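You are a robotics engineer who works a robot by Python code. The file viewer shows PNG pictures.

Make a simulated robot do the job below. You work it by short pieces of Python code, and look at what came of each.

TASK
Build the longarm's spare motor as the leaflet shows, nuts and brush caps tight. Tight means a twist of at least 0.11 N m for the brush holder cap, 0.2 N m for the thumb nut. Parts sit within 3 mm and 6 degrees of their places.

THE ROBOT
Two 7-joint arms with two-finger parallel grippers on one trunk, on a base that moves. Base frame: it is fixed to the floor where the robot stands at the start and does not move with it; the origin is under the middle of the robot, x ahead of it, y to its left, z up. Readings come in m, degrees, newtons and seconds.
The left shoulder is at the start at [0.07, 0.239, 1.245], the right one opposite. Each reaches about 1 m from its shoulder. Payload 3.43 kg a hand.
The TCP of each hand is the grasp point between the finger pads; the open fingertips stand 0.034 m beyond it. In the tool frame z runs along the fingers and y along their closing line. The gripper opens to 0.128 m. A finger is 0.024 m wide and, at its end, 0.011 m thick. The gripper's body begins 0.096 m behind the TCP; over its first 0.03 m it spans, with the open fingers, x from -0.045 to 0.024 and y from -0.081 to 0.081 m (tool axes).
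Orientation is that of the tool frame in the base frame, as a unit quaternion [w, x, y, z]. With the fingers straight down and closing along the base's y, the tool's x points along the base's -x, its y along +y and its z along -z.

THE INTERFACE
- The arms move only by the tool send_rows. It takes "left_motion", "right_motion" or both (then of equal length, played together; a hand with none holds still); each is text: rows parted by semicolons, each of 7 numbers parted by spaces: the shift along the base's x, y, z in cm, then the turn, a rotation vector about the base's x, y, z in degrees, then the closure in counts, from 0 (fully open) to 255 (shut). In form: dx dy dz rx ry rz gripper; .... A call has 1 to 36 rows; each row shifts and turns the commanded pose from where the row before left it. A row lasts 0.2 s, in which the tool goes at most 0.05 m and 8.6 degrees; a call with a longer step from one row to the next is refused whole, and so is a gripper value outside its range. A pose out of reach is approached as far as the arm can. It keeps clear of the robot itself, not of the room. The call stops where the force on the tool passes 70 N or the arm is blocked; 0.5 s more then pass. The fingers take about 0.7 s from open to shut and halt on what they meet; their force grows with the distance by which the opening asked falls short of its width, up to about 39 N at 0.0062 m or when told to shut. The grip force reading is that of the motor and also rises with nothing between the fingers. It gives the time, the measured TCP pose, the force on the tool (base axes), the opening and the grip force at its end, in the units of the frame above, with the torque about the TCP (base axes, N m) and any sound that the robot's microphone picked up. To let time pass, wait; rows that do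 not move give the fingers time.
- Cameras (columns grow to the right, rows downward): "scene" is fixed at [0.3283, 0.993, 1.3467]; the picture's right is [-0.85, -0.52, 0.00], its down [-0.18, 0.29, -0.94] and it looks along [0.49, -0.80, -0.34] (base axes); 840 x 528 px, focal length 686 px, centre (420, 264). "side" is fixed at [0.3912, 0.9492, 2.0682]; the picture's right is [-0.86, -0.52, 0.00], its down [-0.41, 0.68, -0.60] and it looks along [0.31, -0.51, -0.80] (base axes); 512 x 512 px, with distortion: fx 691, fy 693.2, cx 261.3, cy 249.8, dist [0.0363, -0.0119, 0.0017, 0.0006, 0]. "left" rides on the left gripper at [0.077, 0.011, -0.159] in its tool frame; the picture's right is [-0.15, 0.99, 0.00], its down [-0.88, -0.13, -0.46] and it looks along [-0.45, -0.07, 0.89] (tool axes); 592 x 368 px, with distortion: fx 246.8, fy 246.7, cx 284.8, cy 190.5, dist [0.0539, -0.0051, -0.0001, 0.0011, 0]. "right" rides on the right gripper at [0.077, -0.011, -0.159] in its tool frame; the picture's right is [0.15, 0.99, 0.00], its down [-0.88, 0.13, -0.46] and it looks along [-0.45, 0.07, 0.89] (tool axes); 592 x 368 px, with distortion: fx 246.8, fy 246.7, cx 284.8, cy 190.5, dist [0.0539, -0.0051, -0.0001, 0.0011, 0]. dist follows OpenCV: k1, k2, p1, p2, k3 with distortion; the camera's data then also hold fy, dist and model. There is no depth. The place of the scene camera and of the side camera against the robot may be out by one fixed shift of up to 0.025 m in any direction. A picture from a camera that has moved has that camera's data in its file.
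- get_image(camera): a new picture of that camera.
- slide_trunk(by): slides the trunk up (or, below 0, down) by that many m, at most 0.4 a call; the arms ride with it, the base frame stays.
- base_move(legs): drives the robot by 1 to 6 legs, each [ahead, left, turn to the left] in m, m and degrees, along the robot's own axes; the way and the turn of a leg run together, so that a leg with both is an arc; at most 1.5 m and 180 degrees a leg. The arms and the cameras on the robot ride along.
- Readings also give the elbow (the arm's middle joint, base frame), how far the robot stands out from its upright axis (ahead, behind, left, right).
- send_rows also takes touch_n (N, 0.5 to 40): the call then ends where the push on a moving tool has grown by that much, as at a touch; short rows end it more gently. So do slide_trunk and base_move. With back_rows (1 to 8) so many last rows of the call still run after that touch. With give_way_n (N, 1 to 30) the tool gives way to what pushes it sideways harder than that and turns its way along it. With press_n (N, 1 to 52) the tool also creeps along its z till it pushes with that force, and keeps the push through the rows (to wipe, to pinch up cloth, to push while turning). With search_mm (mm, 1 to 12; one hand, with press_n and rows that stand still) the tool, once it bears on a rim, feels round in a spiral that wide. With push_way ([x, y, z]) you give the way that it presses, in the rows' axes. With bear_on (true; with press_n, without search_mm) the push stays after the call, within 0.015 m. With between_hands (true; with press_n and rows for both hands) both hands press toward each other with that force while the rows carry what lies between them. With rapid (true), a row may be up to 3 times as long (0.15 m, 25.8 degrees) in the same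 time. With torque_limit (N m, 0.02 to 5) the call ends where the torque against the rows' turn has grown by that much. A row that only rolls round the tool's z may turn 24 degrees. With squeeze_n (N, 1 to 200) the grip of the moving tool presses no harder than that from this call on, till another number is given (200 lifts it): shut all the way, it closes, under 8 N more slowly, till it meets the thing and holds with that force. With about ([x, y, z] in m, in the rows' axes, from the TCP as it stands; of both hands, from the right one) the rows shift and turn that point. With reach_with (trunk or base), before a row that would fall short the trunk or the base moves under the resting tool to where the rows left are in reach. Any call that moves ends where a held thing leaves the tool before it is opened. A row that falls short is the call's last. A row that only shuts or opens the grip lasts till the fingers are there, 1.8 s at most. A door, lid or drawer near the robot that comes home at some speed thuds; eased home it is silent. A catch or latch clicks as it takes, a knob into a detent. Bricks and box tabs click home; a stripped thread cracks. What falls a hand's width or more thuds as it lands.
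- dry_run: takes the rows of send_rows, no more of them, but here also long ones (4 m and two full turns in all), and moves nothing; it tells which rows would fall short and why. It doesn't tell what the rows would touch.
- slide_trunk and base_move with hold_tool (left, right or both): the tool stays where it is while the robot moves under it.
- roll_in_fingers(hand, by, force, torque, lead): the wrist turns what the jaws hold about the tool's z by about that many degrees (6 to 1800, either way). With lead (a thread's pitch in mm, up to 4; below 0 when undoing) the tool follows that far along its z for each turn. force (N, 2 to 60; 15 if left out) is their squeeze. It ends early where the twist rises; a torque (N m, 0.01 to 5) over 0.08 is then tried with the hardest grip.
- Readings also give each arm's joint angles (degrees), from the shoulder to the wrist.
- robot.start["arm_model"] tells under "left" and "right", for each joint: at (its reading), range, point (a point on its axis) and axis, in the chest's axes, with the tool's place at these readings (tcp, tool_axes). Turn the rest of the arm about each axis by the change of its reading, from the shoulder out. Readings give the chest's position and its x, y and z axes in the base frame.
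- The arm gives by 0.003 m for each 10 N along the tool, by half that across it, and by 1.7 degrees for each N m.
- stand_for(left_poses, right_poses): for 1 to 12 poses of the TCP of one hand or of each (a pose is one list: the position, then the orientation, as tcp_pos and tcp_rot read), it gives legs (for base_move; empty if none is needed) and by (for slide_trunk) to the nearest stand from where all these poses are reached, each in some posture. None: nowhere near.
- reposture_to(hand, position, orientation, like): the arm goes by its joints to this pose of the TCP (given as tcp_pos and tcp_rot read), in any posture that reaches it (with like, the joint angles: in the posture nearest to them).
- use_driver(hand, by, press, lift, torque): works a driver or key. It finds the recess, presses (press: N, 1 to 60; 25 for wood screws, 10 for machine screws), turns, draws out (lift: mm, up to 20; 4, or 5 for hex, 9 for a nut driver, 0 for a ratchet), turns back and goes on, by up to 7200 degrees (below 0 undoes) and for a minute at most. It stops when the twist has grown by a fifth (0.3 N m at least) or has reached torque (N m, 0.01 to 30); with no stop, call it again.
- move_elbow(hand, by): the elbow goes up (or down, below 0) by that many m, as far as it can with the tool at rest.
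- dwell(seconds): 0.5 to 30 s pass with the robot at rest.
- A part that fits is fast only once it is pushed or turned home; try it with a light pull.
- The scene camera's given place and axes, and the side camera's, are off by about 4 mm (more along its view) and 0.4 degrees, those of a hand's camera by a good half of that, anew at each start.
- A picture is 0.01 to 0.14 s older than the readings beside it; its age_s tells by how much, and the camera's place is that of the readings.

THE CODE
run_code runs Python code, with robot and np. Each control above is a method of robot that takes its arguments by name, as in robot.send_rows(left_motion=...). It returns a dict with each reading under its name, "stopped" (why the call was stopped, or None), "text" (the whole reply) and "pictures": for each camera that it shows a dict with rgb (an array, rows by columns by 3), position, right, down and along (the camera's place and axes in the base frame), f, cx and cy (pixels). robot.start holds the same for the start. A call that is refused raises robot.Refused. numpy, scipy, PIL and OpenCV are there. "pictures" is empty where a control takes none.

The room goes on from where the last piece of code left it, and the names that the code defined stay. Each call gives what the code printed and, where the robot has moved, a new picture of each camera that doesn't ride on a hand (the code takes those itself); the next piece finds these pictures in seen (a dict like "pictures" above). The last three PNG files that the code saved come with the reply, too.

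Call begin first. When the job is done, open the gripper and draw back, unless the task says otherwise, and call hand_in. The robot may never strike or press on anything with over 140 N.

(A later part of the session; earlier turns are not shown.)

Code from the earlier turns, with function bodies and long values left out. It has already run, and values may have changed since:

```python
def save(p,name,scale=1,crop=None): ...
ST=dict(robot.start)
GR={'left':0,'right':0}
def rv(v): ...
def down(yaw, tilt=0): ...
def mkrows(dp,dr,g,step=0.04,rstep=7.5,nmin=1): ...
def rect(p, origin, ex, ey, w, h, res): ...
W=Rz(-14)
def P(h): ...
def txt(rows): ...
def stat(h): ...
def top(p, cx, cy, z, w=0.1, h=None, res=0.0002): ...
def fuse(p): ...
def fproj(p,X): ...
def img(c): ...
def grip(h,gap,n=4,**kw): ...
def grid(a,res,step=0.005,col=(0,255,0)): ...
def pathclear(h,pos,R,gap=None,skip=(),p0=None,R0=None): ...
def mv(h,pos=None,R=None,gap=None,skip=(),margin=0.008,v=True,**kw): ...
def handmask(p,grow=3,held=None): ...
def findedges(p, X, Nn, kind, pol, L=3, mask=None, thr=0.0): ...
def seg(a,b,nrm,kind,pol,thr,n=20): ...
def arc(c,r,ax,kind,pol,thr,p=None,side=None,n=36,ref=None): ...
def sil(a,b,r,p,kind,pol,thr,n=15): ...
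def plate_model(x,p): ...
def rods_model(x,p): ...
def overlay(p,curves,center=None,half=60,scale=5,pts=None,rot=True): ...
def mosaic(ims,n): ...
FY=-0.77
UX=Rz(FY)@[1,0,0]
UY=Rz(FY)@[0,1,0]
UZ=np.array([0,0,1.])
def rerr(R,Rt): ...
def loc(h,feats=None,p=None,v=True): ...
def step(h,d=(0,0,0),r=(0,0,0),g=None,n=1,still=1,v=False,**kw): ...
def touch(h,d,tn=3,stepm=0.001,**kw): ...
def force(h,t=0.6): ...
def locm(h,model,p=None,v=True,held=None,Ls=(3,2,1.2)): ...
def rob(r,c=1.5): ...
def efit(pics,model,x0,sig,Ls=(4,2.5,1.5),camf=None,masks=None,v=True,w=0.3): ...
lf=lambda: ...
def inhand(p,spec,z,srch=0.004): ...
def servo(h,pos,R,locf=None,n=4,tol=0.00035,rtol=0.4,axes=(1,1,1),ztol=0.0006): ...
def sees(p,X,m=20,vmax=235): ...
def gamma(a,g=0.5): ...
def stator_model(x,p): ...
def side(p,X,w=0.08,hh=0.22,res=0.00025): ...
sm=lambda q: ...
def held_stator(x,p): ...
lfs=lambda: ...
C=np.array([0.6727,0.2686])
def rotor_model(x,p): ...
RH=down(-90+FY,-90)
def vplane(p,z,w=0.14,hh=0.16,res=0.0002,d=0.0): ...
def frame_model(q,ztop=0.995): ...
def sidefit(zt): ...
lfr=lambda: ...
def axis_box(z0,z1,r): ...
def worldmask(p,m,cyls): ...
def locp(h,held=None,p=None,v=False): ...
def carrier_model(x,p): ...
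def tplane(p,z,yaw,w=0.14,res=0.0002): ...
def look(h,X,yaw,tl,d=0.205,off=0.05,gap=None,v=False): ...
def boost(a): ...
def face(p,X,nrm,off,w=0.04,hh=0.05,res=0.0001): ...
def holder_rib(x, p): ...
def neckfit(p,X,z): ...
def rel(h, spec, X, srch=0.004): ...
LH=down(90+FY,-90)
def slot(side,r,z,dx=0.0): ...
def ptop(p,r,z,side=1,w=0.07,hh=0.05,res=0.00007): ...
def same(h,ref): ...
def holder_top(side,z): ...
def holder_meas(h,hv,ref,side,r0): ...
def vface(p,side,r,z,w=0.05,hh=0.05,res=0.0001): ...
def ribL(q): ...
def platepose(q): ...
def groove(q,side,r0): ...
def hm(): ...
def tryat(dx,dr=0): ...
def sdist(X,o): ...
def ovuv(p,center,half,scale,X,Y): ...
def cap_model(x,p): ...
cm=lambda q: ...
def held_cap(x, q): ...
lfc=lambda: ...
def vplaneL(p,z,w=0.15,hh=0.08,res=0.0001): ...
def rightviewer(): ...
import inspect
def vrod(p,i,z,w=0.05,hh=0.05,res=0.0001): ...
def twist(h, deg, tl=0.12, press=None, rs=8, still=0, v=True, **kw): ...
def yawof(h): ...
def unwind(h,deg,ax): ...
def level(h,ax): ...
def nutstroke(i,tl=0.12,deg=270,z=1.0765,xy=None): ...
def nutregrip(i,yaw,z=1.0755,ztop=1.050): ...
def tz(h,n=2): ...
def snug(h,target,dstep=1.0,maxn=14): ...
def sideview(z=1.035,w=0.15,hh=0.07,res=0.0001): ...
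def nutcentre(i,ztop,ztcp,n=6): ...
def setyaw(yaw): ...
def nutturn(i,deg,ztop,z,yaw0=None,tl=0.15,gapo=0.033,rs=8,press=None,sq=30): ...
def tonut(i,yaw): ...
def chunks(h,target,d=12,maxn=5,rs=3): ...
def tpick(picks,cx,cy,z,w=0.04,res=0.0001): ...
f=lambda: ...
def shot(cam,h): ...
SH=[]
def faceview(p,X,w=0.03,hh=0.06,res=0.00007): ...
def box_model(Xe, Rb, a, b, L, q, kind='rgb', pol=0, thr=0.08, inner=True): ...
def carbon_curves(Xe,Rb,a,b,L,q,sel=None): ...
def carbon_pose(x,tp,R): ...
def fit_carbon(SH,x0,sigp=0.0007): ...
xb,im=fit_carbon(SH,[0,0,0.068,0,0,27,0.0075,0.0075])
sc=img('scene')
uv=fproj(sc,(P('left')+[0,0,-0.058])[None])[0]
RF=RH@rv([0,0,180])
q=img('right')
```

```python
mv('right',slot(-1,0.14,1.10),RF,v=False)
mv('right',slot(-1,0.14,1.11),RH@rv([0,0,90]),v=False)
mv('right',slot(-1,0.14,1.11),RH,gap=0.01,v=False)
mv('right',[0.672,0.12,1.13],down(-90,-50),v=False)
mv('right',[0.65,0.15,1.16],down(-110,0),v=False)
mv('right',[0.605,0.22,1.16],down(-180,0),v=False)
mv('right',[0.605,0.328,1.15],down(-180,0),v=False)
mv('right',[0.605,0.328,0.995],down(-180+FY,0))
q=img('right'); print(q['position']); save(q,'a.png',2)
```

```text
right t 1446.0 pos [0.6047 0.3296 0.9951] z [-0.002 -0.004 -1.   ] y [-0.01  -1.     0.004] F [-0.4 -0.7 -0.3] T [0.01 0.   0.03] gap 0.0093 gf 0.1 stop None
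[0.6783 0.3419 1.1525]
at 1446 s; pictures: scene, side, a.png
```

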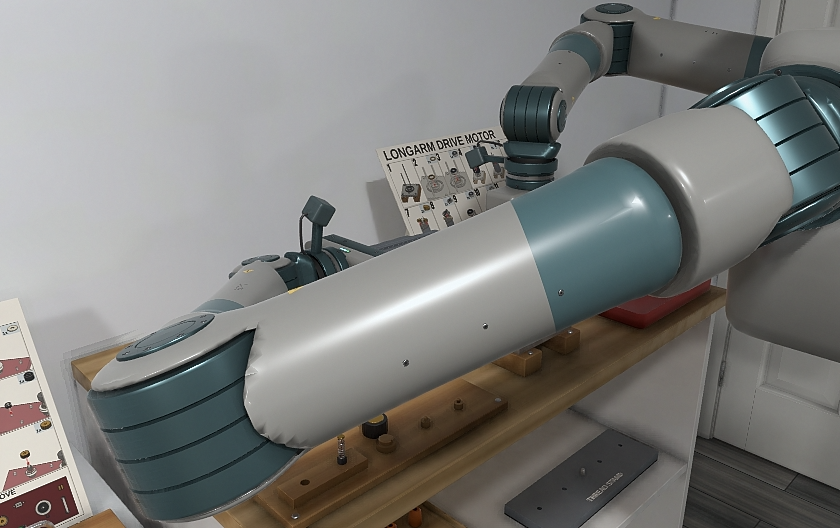

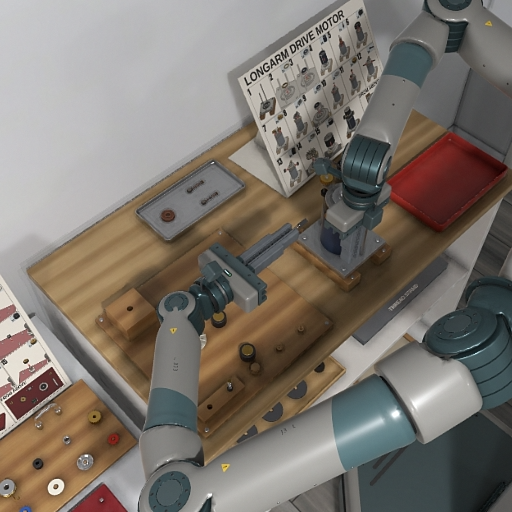

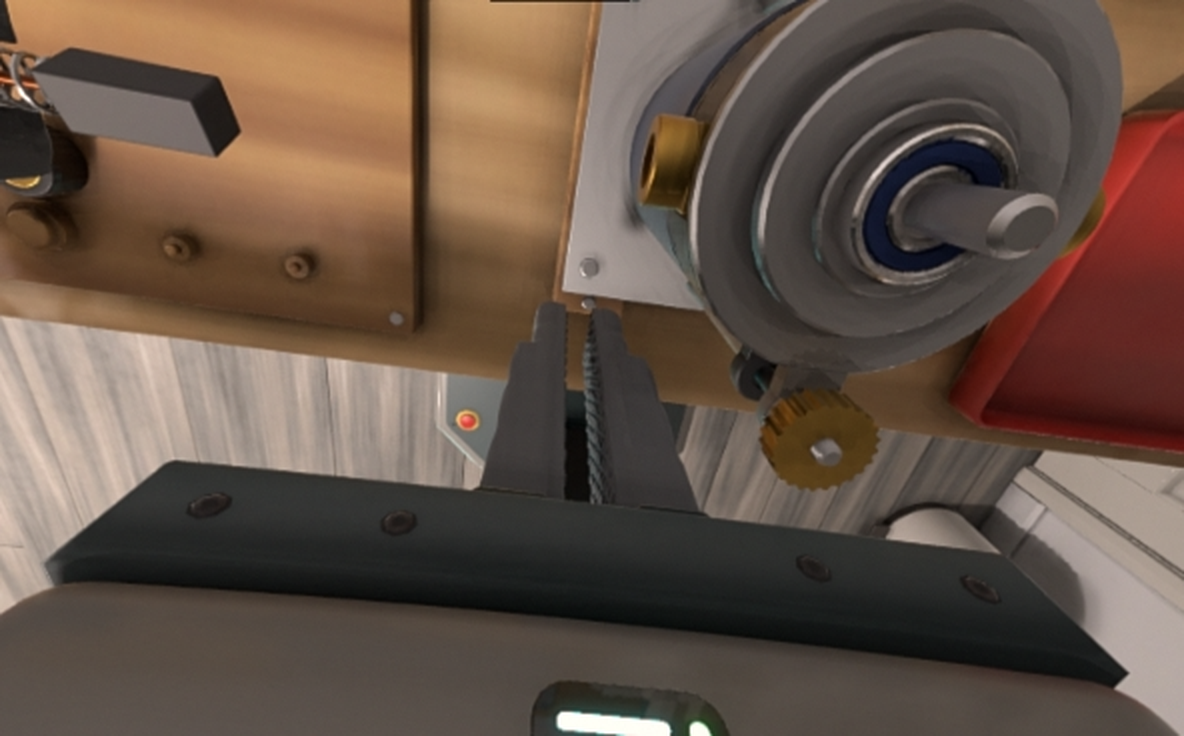

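```python
RB=LH@rv([0,0,-29.6])
mv('left',slot(1,0.16,1.03),RB,v=False)
mv('left',slot(1,0.128,1.016),RB)
q=img('right'); pl=img('left')
def ntop(q,side,r0=0.065,z=1.016,w=0.07,hh=0.04,res=0.00005):
    # from above; +x up, motor toward the right for the left neck
    X=slot(side,r0,z); ex=-UY; return rect(q,X-ex*w/2+UX*hh/2,ex,-UX,w+res*.01,hh+res*.01,res)
save(grid(gamma(ntop(q,1),0.7),0.00005,0.005),'a.png')
save(grid(gamma(vface(pl,1,0.054,1.016,0.05,0.05,0.00006),0.6),0.00006,0.005),'b.png'); print(W.T@np.array(ST['left_elbow']))
```

```text
left t 1448.2 pos [0.675  0.3985 1.0158] z [-0.012 -1.    -0.003] y [-0.871  0.009  0.492] F [-0.4  0.  -0.1] T [0.   0.   0.01] gap 0.0064 gf 20.7 stop None
[0.4534 0.8742 1.1036]
at 1448 s; pictures: scene, side, a.png, b.png
```

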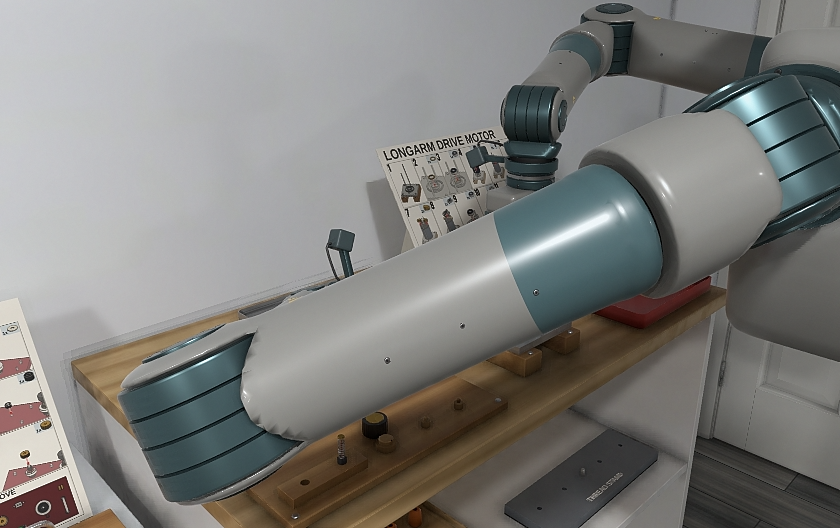

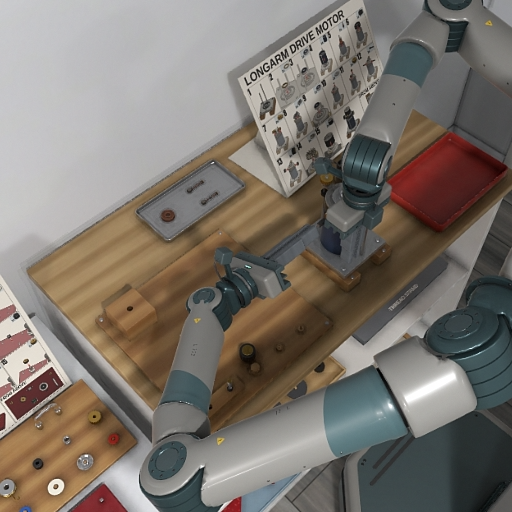

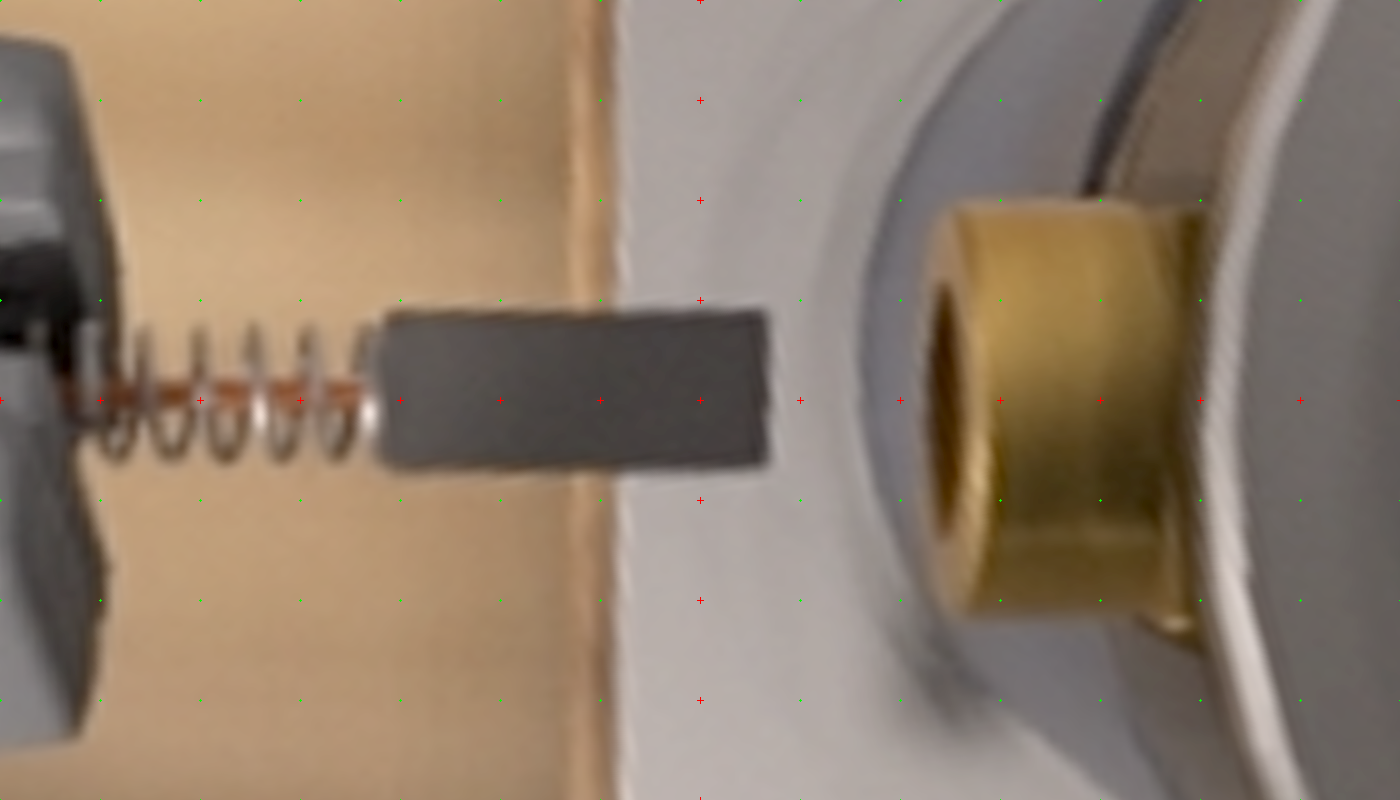

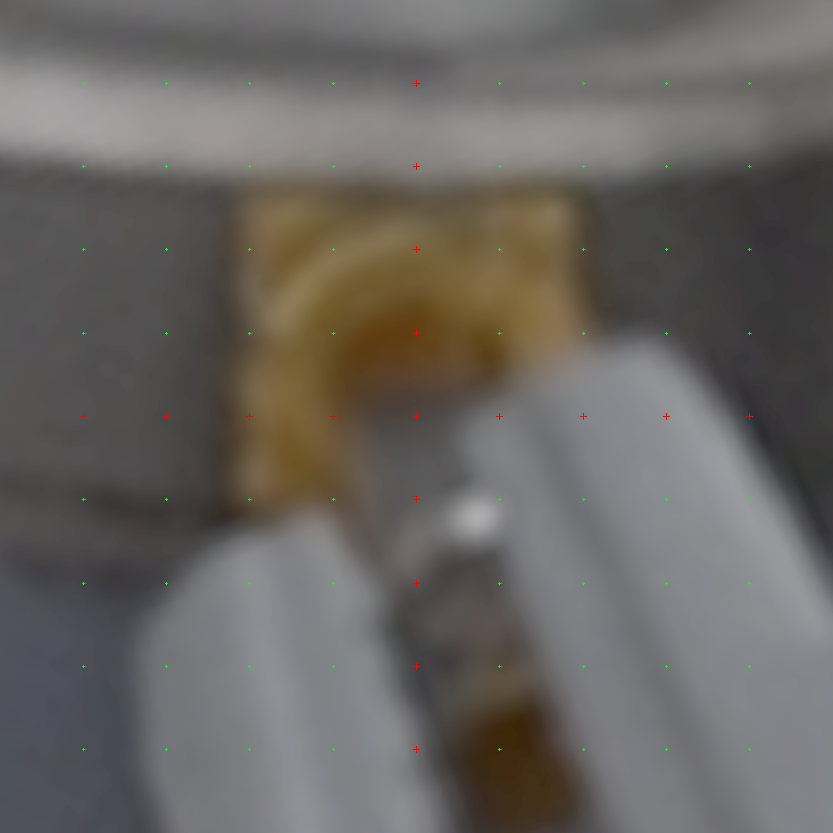

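```python
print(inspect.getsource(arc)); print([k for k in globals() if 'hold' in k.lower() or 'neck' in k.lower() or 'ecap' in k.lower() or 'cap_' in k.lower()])
a=top(q,C[0],C[1]+0.015,1.039,0.11,0.09,0.0001); save(grid(gamma(a,0.7),0.0001,0.01),'a.png')
```

```text
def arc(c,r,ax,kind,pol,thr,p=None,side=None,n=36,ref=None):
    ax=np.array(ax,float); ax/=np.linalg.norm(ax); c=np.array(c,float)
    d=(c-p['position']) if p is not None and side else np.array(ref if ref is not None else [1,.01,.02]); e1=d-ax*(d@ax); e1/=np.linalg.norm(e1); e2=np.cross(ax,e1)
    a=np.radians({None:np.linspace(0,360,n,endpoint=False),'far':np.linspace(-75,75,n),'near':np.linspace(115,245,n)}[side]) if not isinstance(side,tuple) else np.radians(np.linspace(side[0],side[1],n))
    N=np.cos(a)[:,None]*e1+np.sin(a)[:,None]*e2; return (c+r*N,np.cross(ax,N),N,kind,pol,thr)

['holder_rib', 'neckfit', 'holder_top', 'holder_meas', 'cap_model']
at 1448 s; pictures: a.png
```

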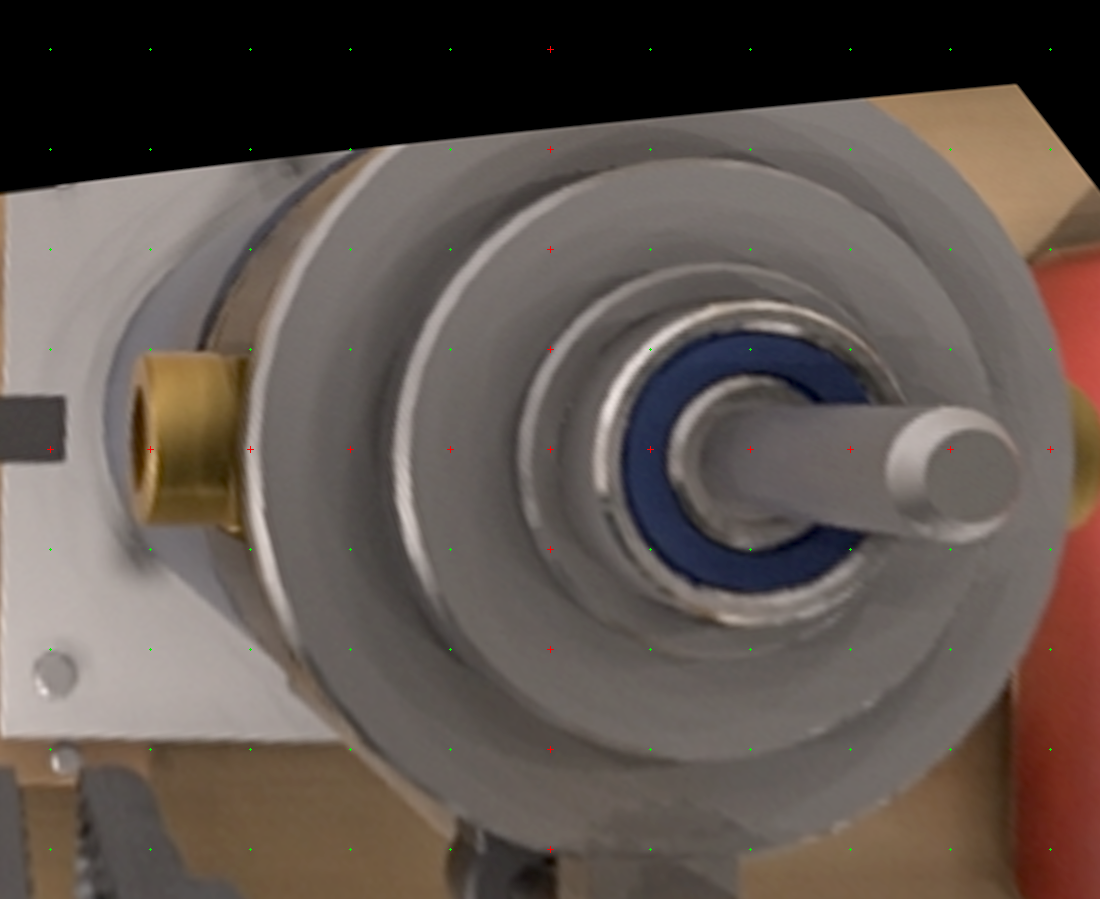

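```python
def bmeas(q,side,r_end,r_neck=0.052,z=1.016):
    # overhead: carbon (end r, dx, half width) and neck (face r, dx, radius)
    def m(x,p):
        o=UY*side; out=[]
        if r_end is not None:
            c=slot(side,x[0],z+0.00375,x[1]); r_lo=max(0.0025,r_neck+0.003-r_end)
            for s in(1,-1): out.append(seg(c+UX*s*x[2]+o*r_lo,c+UX*s*x[2]+o*0.017,UX*s,'rgb',0,0.05,12))
            if r_end>r_neck+0.002: out.append(seg(c+UX*0.0028,c-UX*0.0028,-o,'rgb',0,0.05,6))
            out.append(seg(c+UX*0.0034+o*0.019,c-UX*0.0034+o*0.019,o,'lum',1,0.05,6))
        n=slot(side,x[3],z,x[4]); out+=sil(n-o*0.0015,n-o*0.007,x[5],p,'brass',1,0.03,8)
        return out
    x=efit([q],m,[r_end or 0,0,0.00375,r_neck,0,0.0104],[.002,.002,.0003,.00001,.002,.0003],Ls=(4,2,1.2),v=False)
    print('carbon end r %.1f dx %.2f hw %.2f | neck dx %.2f R %.2f | rel dx %.2f'%(*(x[:3]*1000),*(x[4:]*1000),(x[1]-x[4])*1000)); return x,m
x,m=bmeas(q,1,0.0619)
step('left',-UX*(x[1]-x[4])-UY*0.007,n=4,still=2)
q=img('right'); pl=img('left'); x,m=bmeas(q,1,0.055); stat('left')
save(grid(gamma(ntop(q,1),0.7),0.00005,0.005),'a.png')
save(grid(gamma(vface(pl,1,0.052,1.016,0.05,0.05,0.00006),0.6),0.00006,0.005),'b.png')
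```

```text
carbon end r 61.8 dx 0.54 hw 3.97 | neck dx -0.50 R 10.33 | rel dx 1.04
carbon end r 55.0 dx -1.27 hw 3.89 | neck dx -0.43 R 10.32 | rel dx -0.84
left t 1449.9 pos [0.6733 0.3912 1.016 ] z [-0.009 -1.    -0.007] y [-0.87   0.005  0.493] F [-0.6 -0.5 -1.1] T [-0.01  0.02 -0.01] gap 0.0064 gf 20.8 stop None
at 1450 s; pictures: scene, side, a.png, b.png
```

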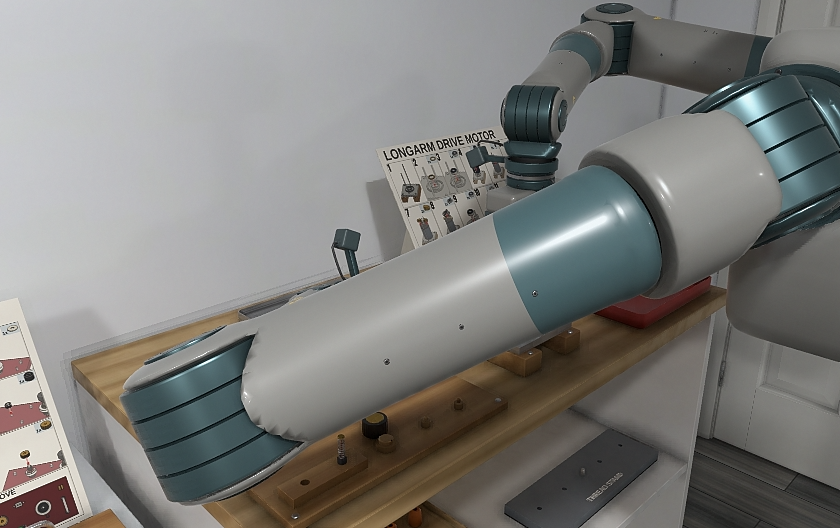

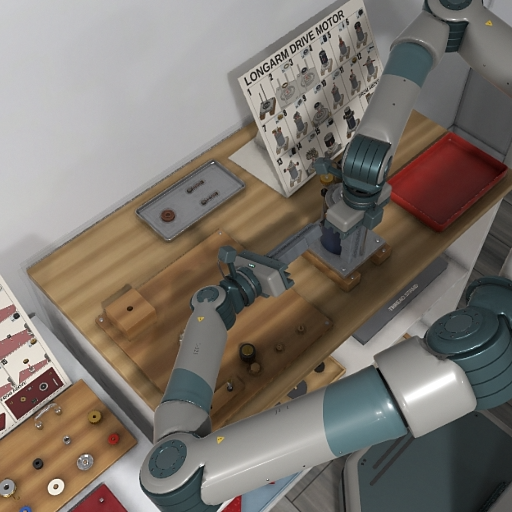

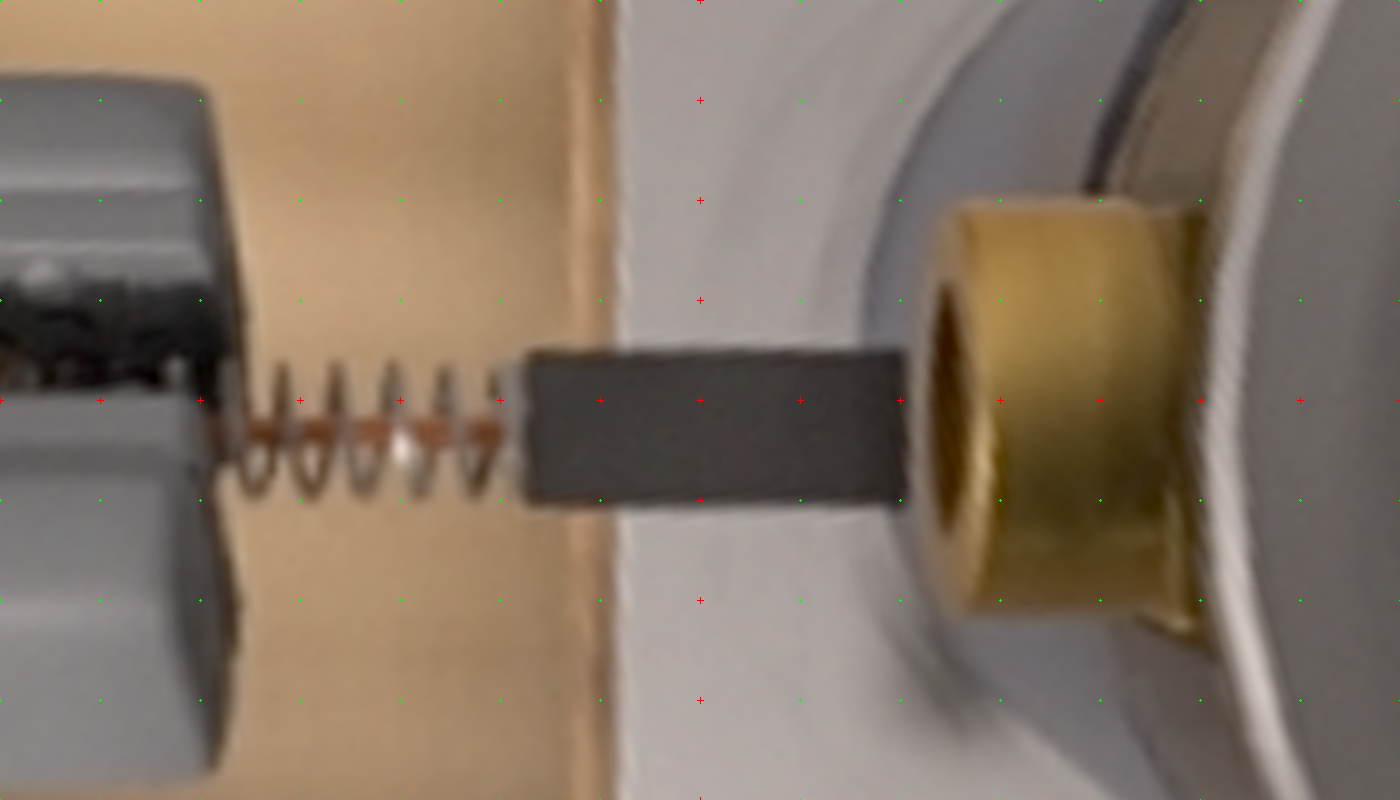

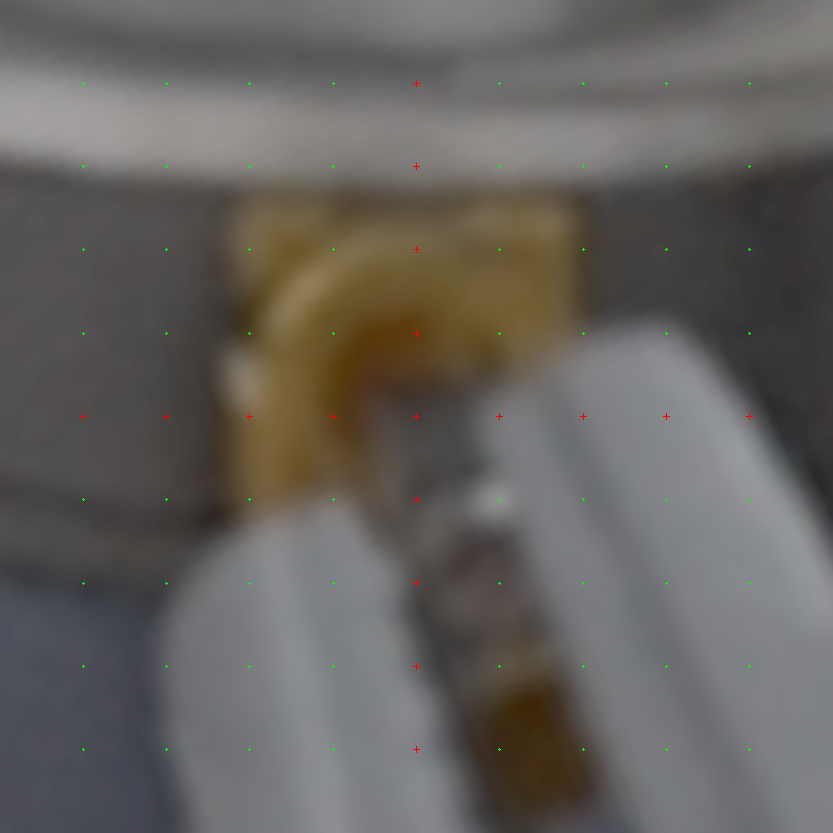

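```python
step('left',UX*0.0007+UZ*0.0006-UY*0.002,n=2,still=2)
q=img('right'); pl=img('left'); x,m=bmeas(q,1,0.053); stat('left')
b1=grid(boost(vface(pl,1,0.052,1.016,0.036,0.036,0.00005)),0.00005,0.002)
touch('left',-UY*0.006-UX*(x[1]-x[4])*0.6,4,0.0007)
q=img('right'); pl=img('left'); x,m=bmeas(q,1,0.047)
b2=grid(boost(vface(pl,1,0.052,1.016,0.036,0.036,0.00005)),0.00005,0.002)
save(grid(gamma(ntop(q,1),0.7),0.00005,0.005),'a.png'); save(mosaic([b1,b2],2),'b.png')
```

```text
carbon end r 54.0 dx -1.31 hw 3.89 | neck dx -0.48 R 10.35 | rel dx -0.83
left t 1450.7 pos [0.6726 0.3891 1.015 ] z [-0.009 -1.    -0.007] y [-0.87   0.005  0.493] F [ 0.5  0.5 -0.3] T [ 0.02 -0.04 -0.02] gap 0.0064 gf 20.3 stop None
left t 1453.6 pos [0.6746 0.384  1.0156] z [-0.015 -1.    -0.002] y [-0.871  0.012  0.492] F [-2.4  0.4  1. ] T [-0.08  0.01 -0.14] gap 0.0064 gf 20.6 stop None
carbon end r 48.3 dx -0.08 hw 3.93 | neck dx -0.51 R 10.32 | rel dx 0.43
at 1454 s; pictures: scene, side, a.png, b.png
```

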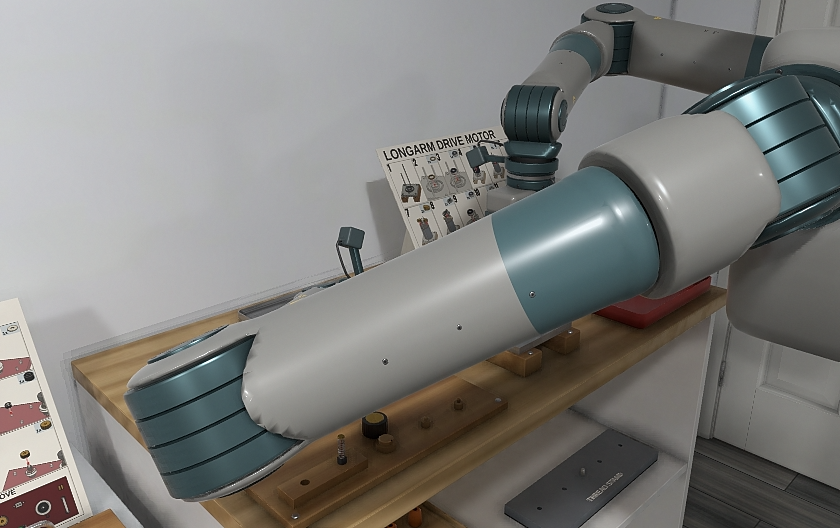

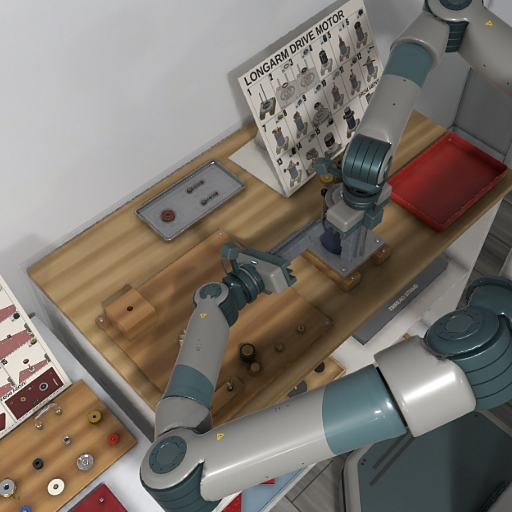

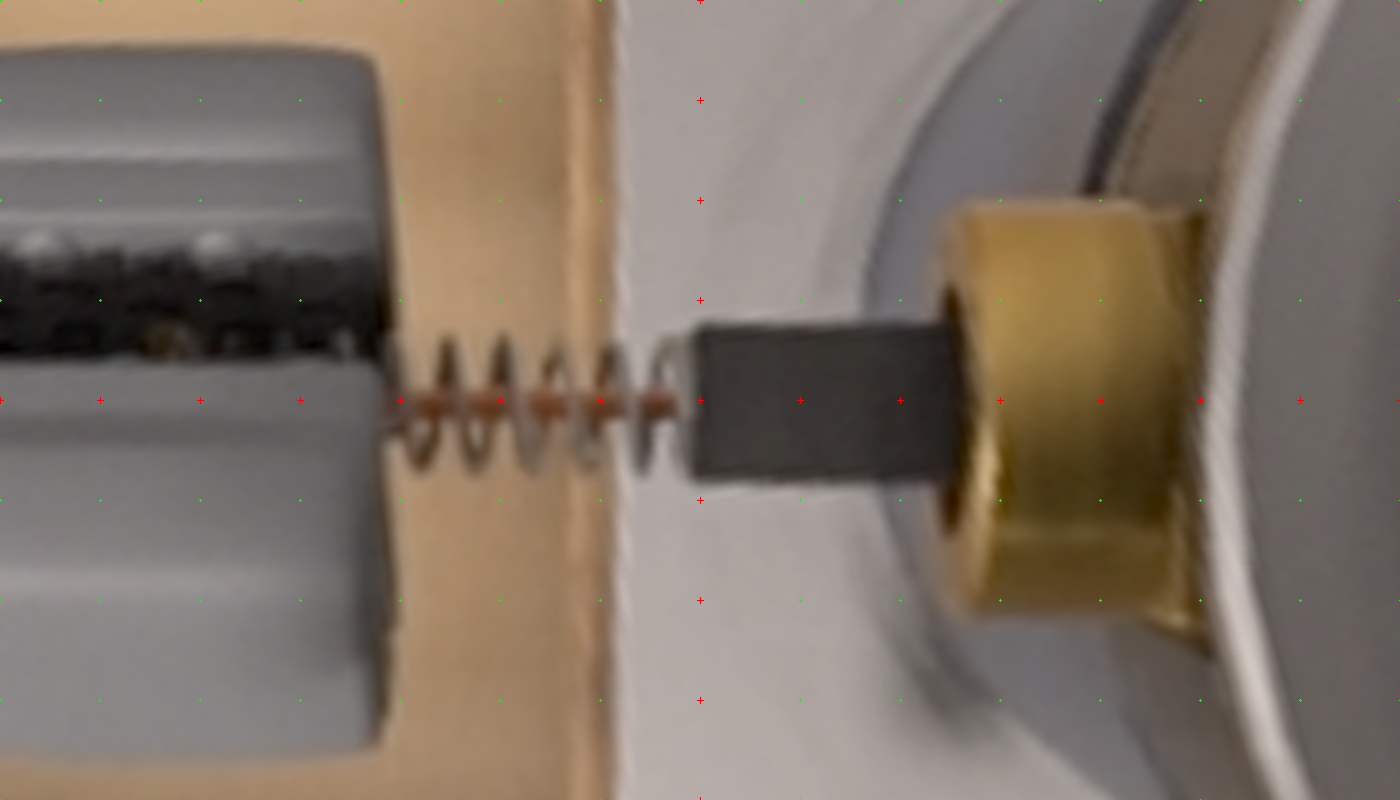

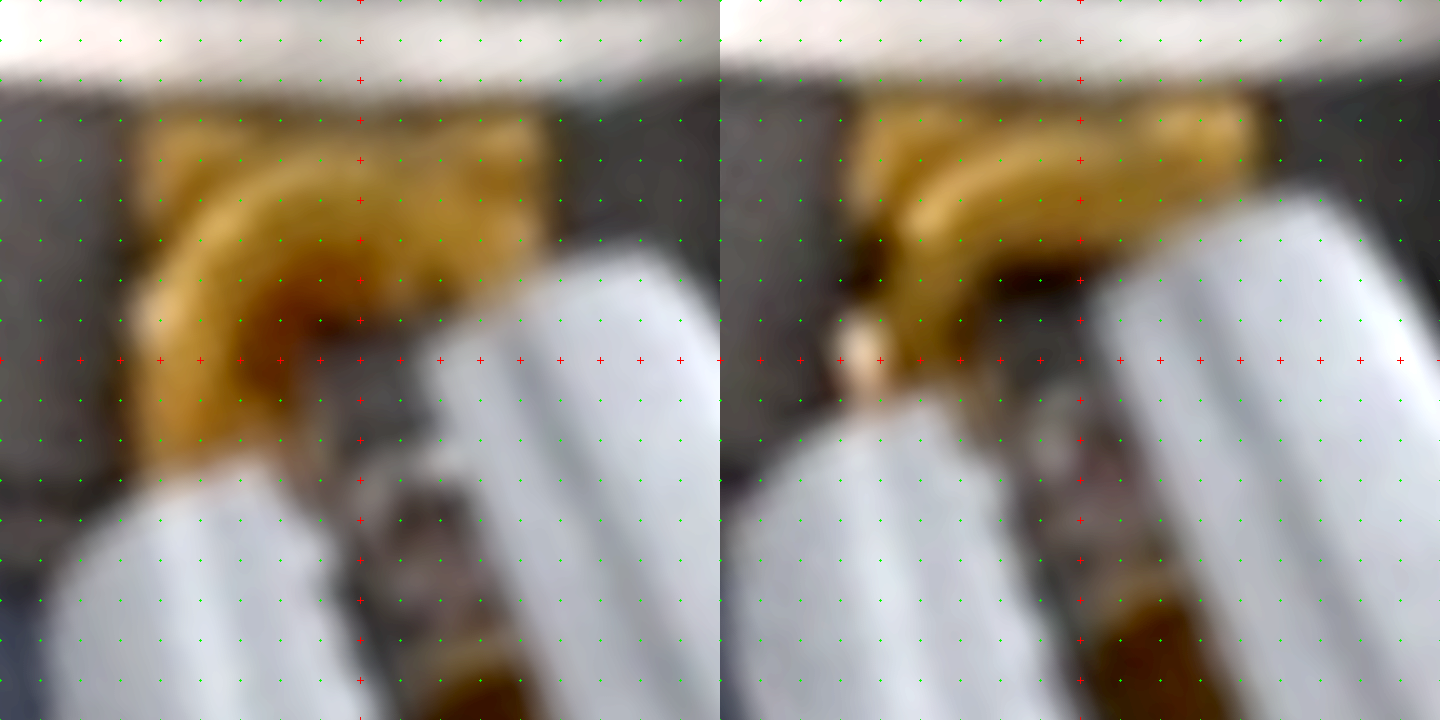

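```python
step('left',-UX*0.0006+UZ*0.0005,still=2); print(force('left'))
q=img('right'); x,m=bmeas(q,1,0.0463)
touch('left',-UY*0.008,4,0.0005); print(force('left'))
q=img('right'); pl=img('left')
save(grid(gamma(ntop(q,1),0.7),0.00005,0.005),'a.png')
```

```text
(array([ 0.3637, -0.2185,  0.4   ]), array([-0.0049, -0.0218,  0.01  ]))
carbon end r 47.9 dx -0.07 hw 3.94 | neck dx -0.45 R 10.32 | rel dx 0.39
left t 1458.5 pos [0.6752 0.3749 1.0157] z [-0.013 -1.    -0.005] y [-0.869  0.009  0.495] F [-1.5  0.8 -0.2] T [ 0.01 -0.04 -0.11] gap 0.0064 gf 20.1 stop None
(array([-1.8433, -0.0473, -0.1   ]), array([ 0.0388,  0.0097, -0.09  ]))
at 1459 s; pictures: scene, side, a.png
```

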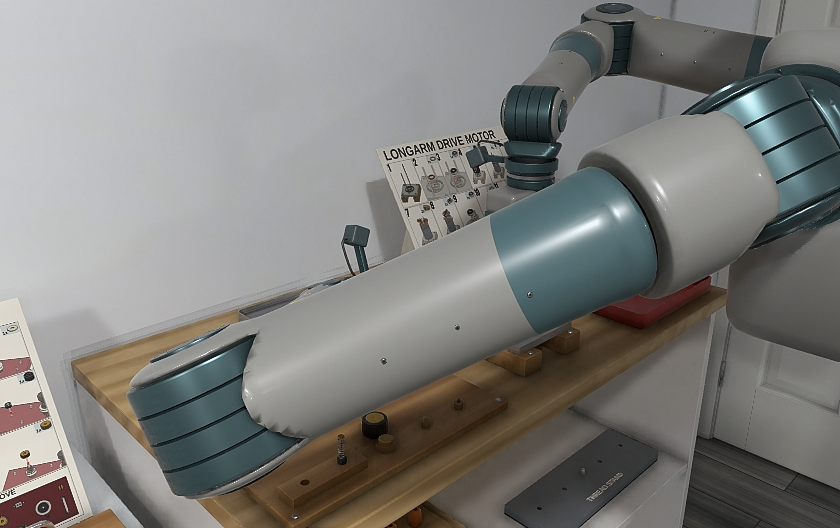

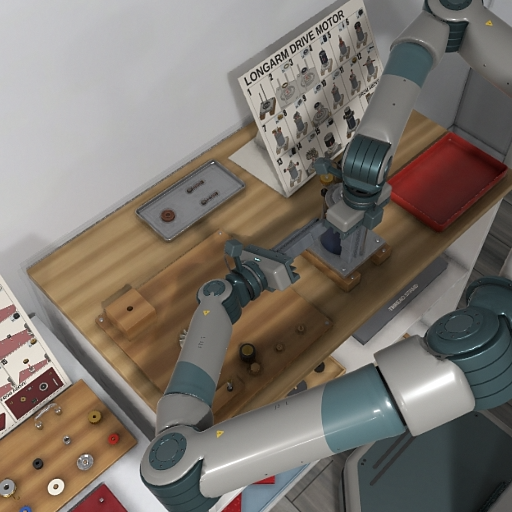

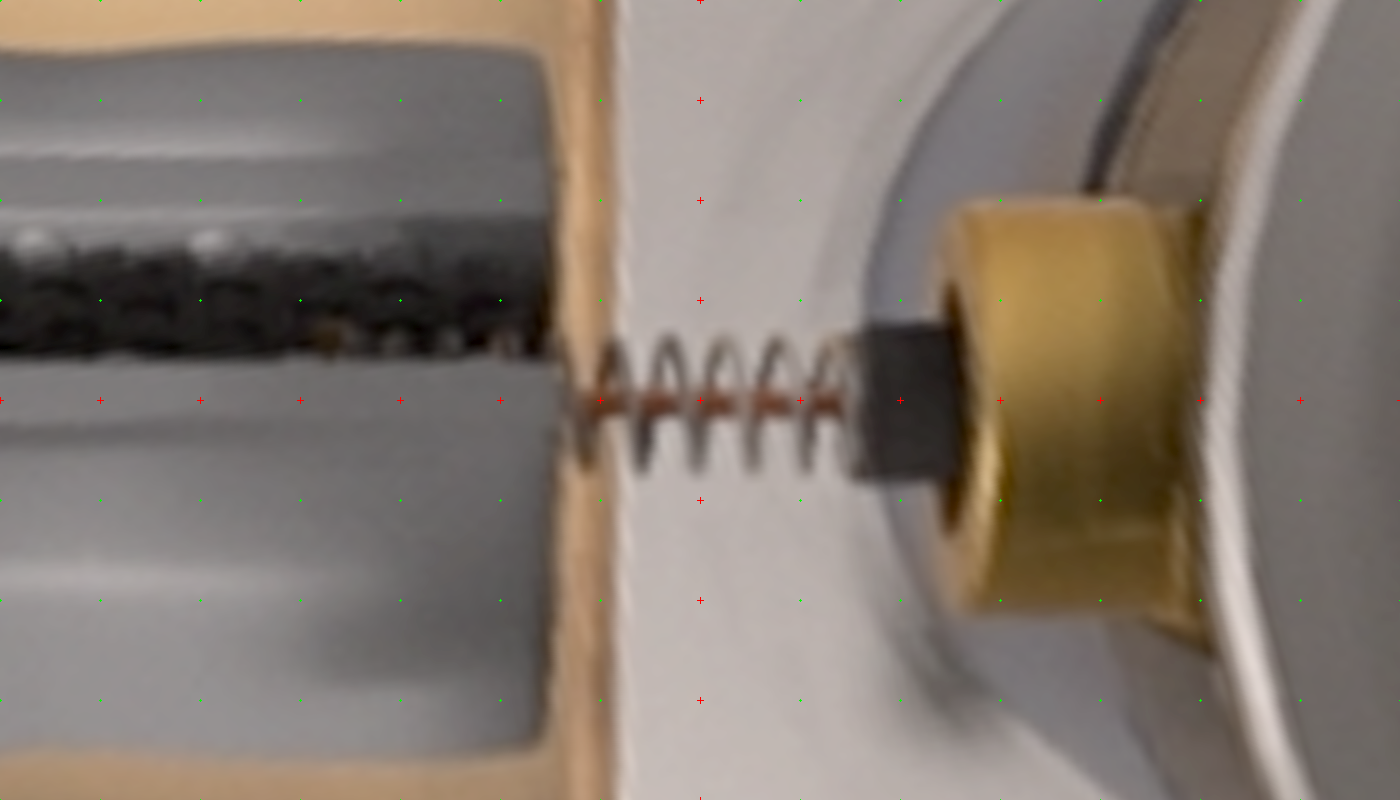

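```python
touch('left',-UY*0.0185-UX*0.0005,5,0.0007); print(force('left'))
q=img('right'); a1=grid(gamma(ntop(q,1,hh=0.03),0.7),0.00005,0.005)
save(a1,'a.png')
```

```text
left t 1464.9 pos [0.6733 0.354  1.0163] z [-0.011 -1.    -0.006] y [-0.869  0.007  0.495] F [-0.3  1.1 -0.4] T [ 0.02 -0.01 -0.03] gap 0.0064 gf 20.1 stop None
(array([0.8007, 0.5088, 0.4   ]), array([ 0.0024, -0.0097, -0.01  ]))
at 1466 s; pictures: scene, side, a.png
```

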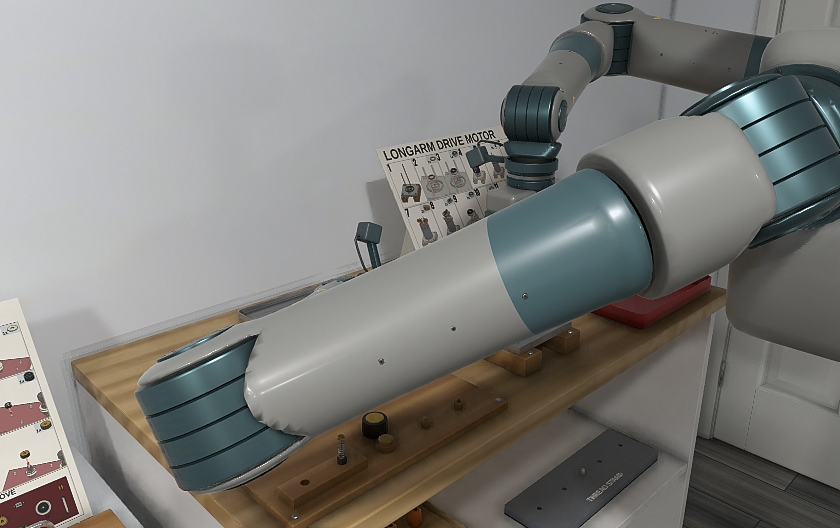

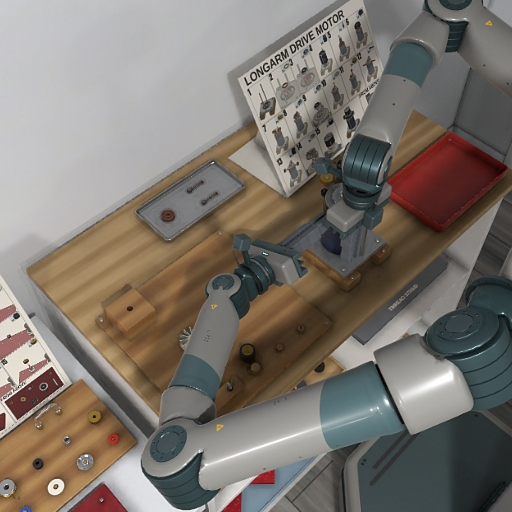

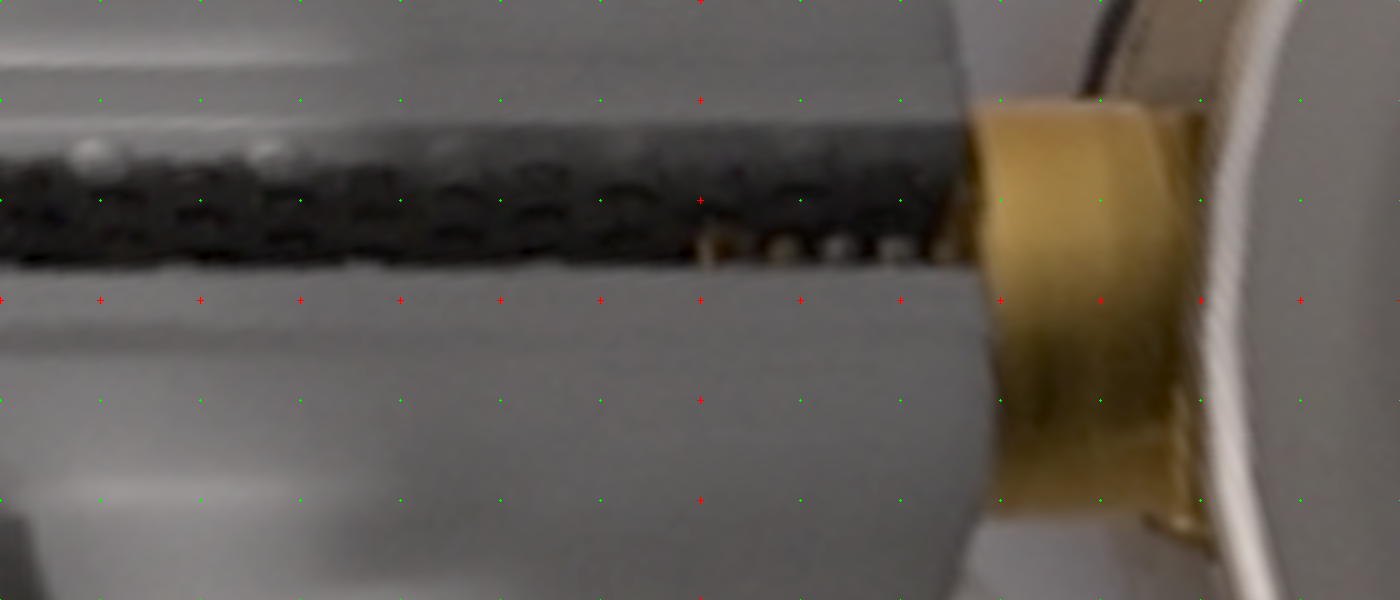

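```python
grip('left',0.02,n=4); step('left',UY*0.02,n=4,still=1)
grip('left',0,n=5); stat('left')
q=img('right'); a1=grid(gamma(ntop(q,1,hh=0.03),0.7),0.00005,0.005)
save(a1,'a.png')
```

```text
left t 1469.9 pos [0.6752 0.3746 1.0159] z [-0.01  -1.     0.004] y [-0.871  0.011  0.491] F [-0.6 -0.9  0.2] T [-0.01  0.01  0.02] gap 0.0 gf 16.1 stop None
at 1470 s; pictures: scene, side, a.png
```

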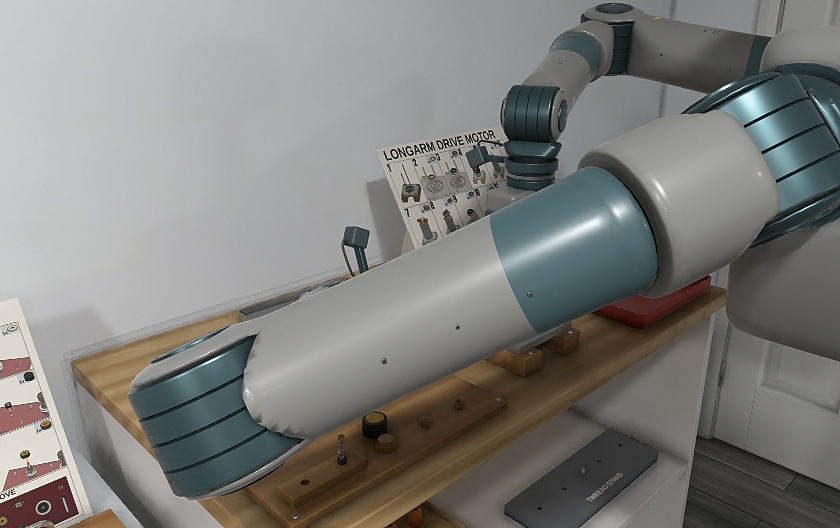

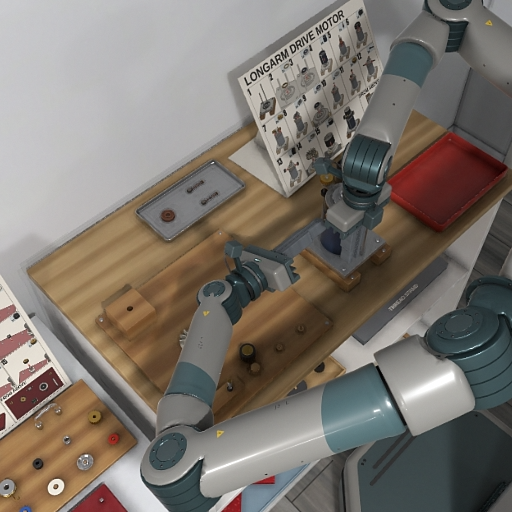

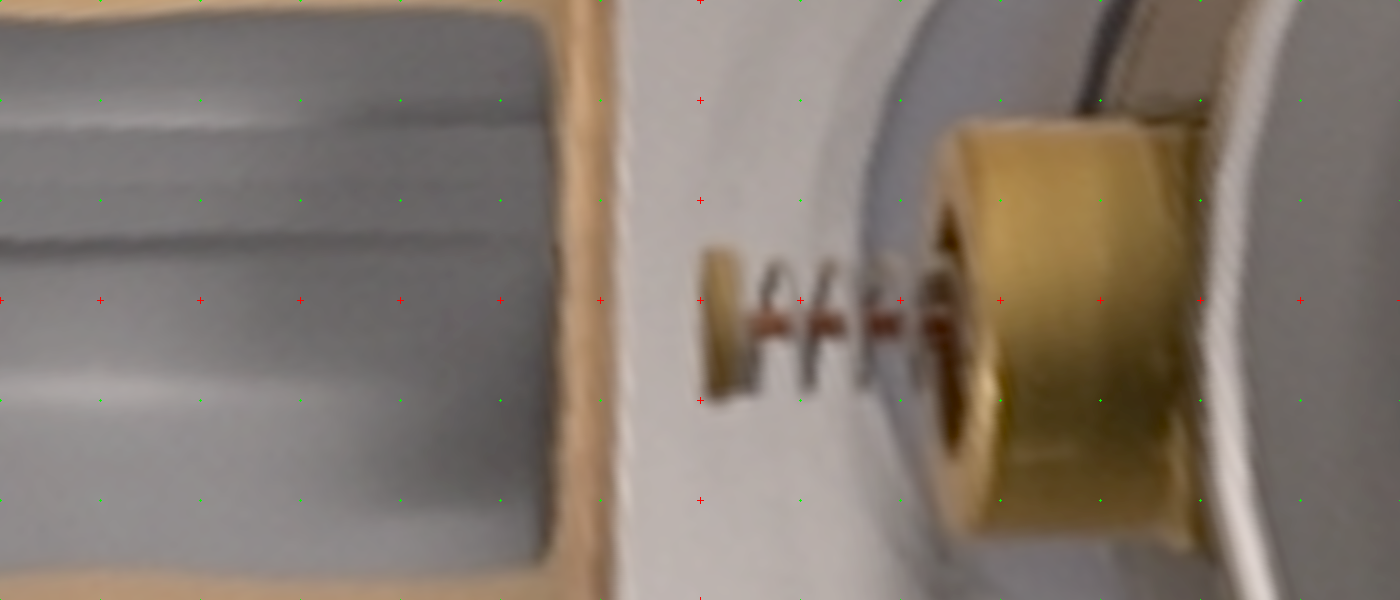

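```python
touch('left',-UY*0.016-UX*0.0005,4,0.0006); print(force('left'))
q=img('right'); a1=grid(gamma(ntop(q,1,hh=0.03),0.7),0.00005,0.005)
step('left',UY*0.004,n=6,still=1); step('left',UY*0.016,n=3,still=1)
q=img('right'); a2=grid(gamma(ntop(q,1,hh=0.03),0.7),0.00005,0.005)
save(mosaic([a1,a2],1),'a.png')
```

```text
>> stopped in row 27 (left hand): the force on the tool changed by as much as was asked; the commanded pose now lies on the row's line, as far along as the tool got
left t 1475.8 pos [0.6734 0.3616 1.0159] z [-0.01  -1.     0.004] y [-0.871  0.011  0.491] F [-0.2  2.1 -0.5] T [-0.    0.01  0.01] gap 0.0 gf 15.7 stop stopped in row 27 (left hand): the force on the tool changed by as much as was asked; the commanded pose now lies on the row's line, as far along as the tool got
(array([-0.2169,  2.1102,  0.1   ]), array([-0.0558, -0.0242,  0.01  ]))
at 1479 s; pictures: scene, side, a.png
```

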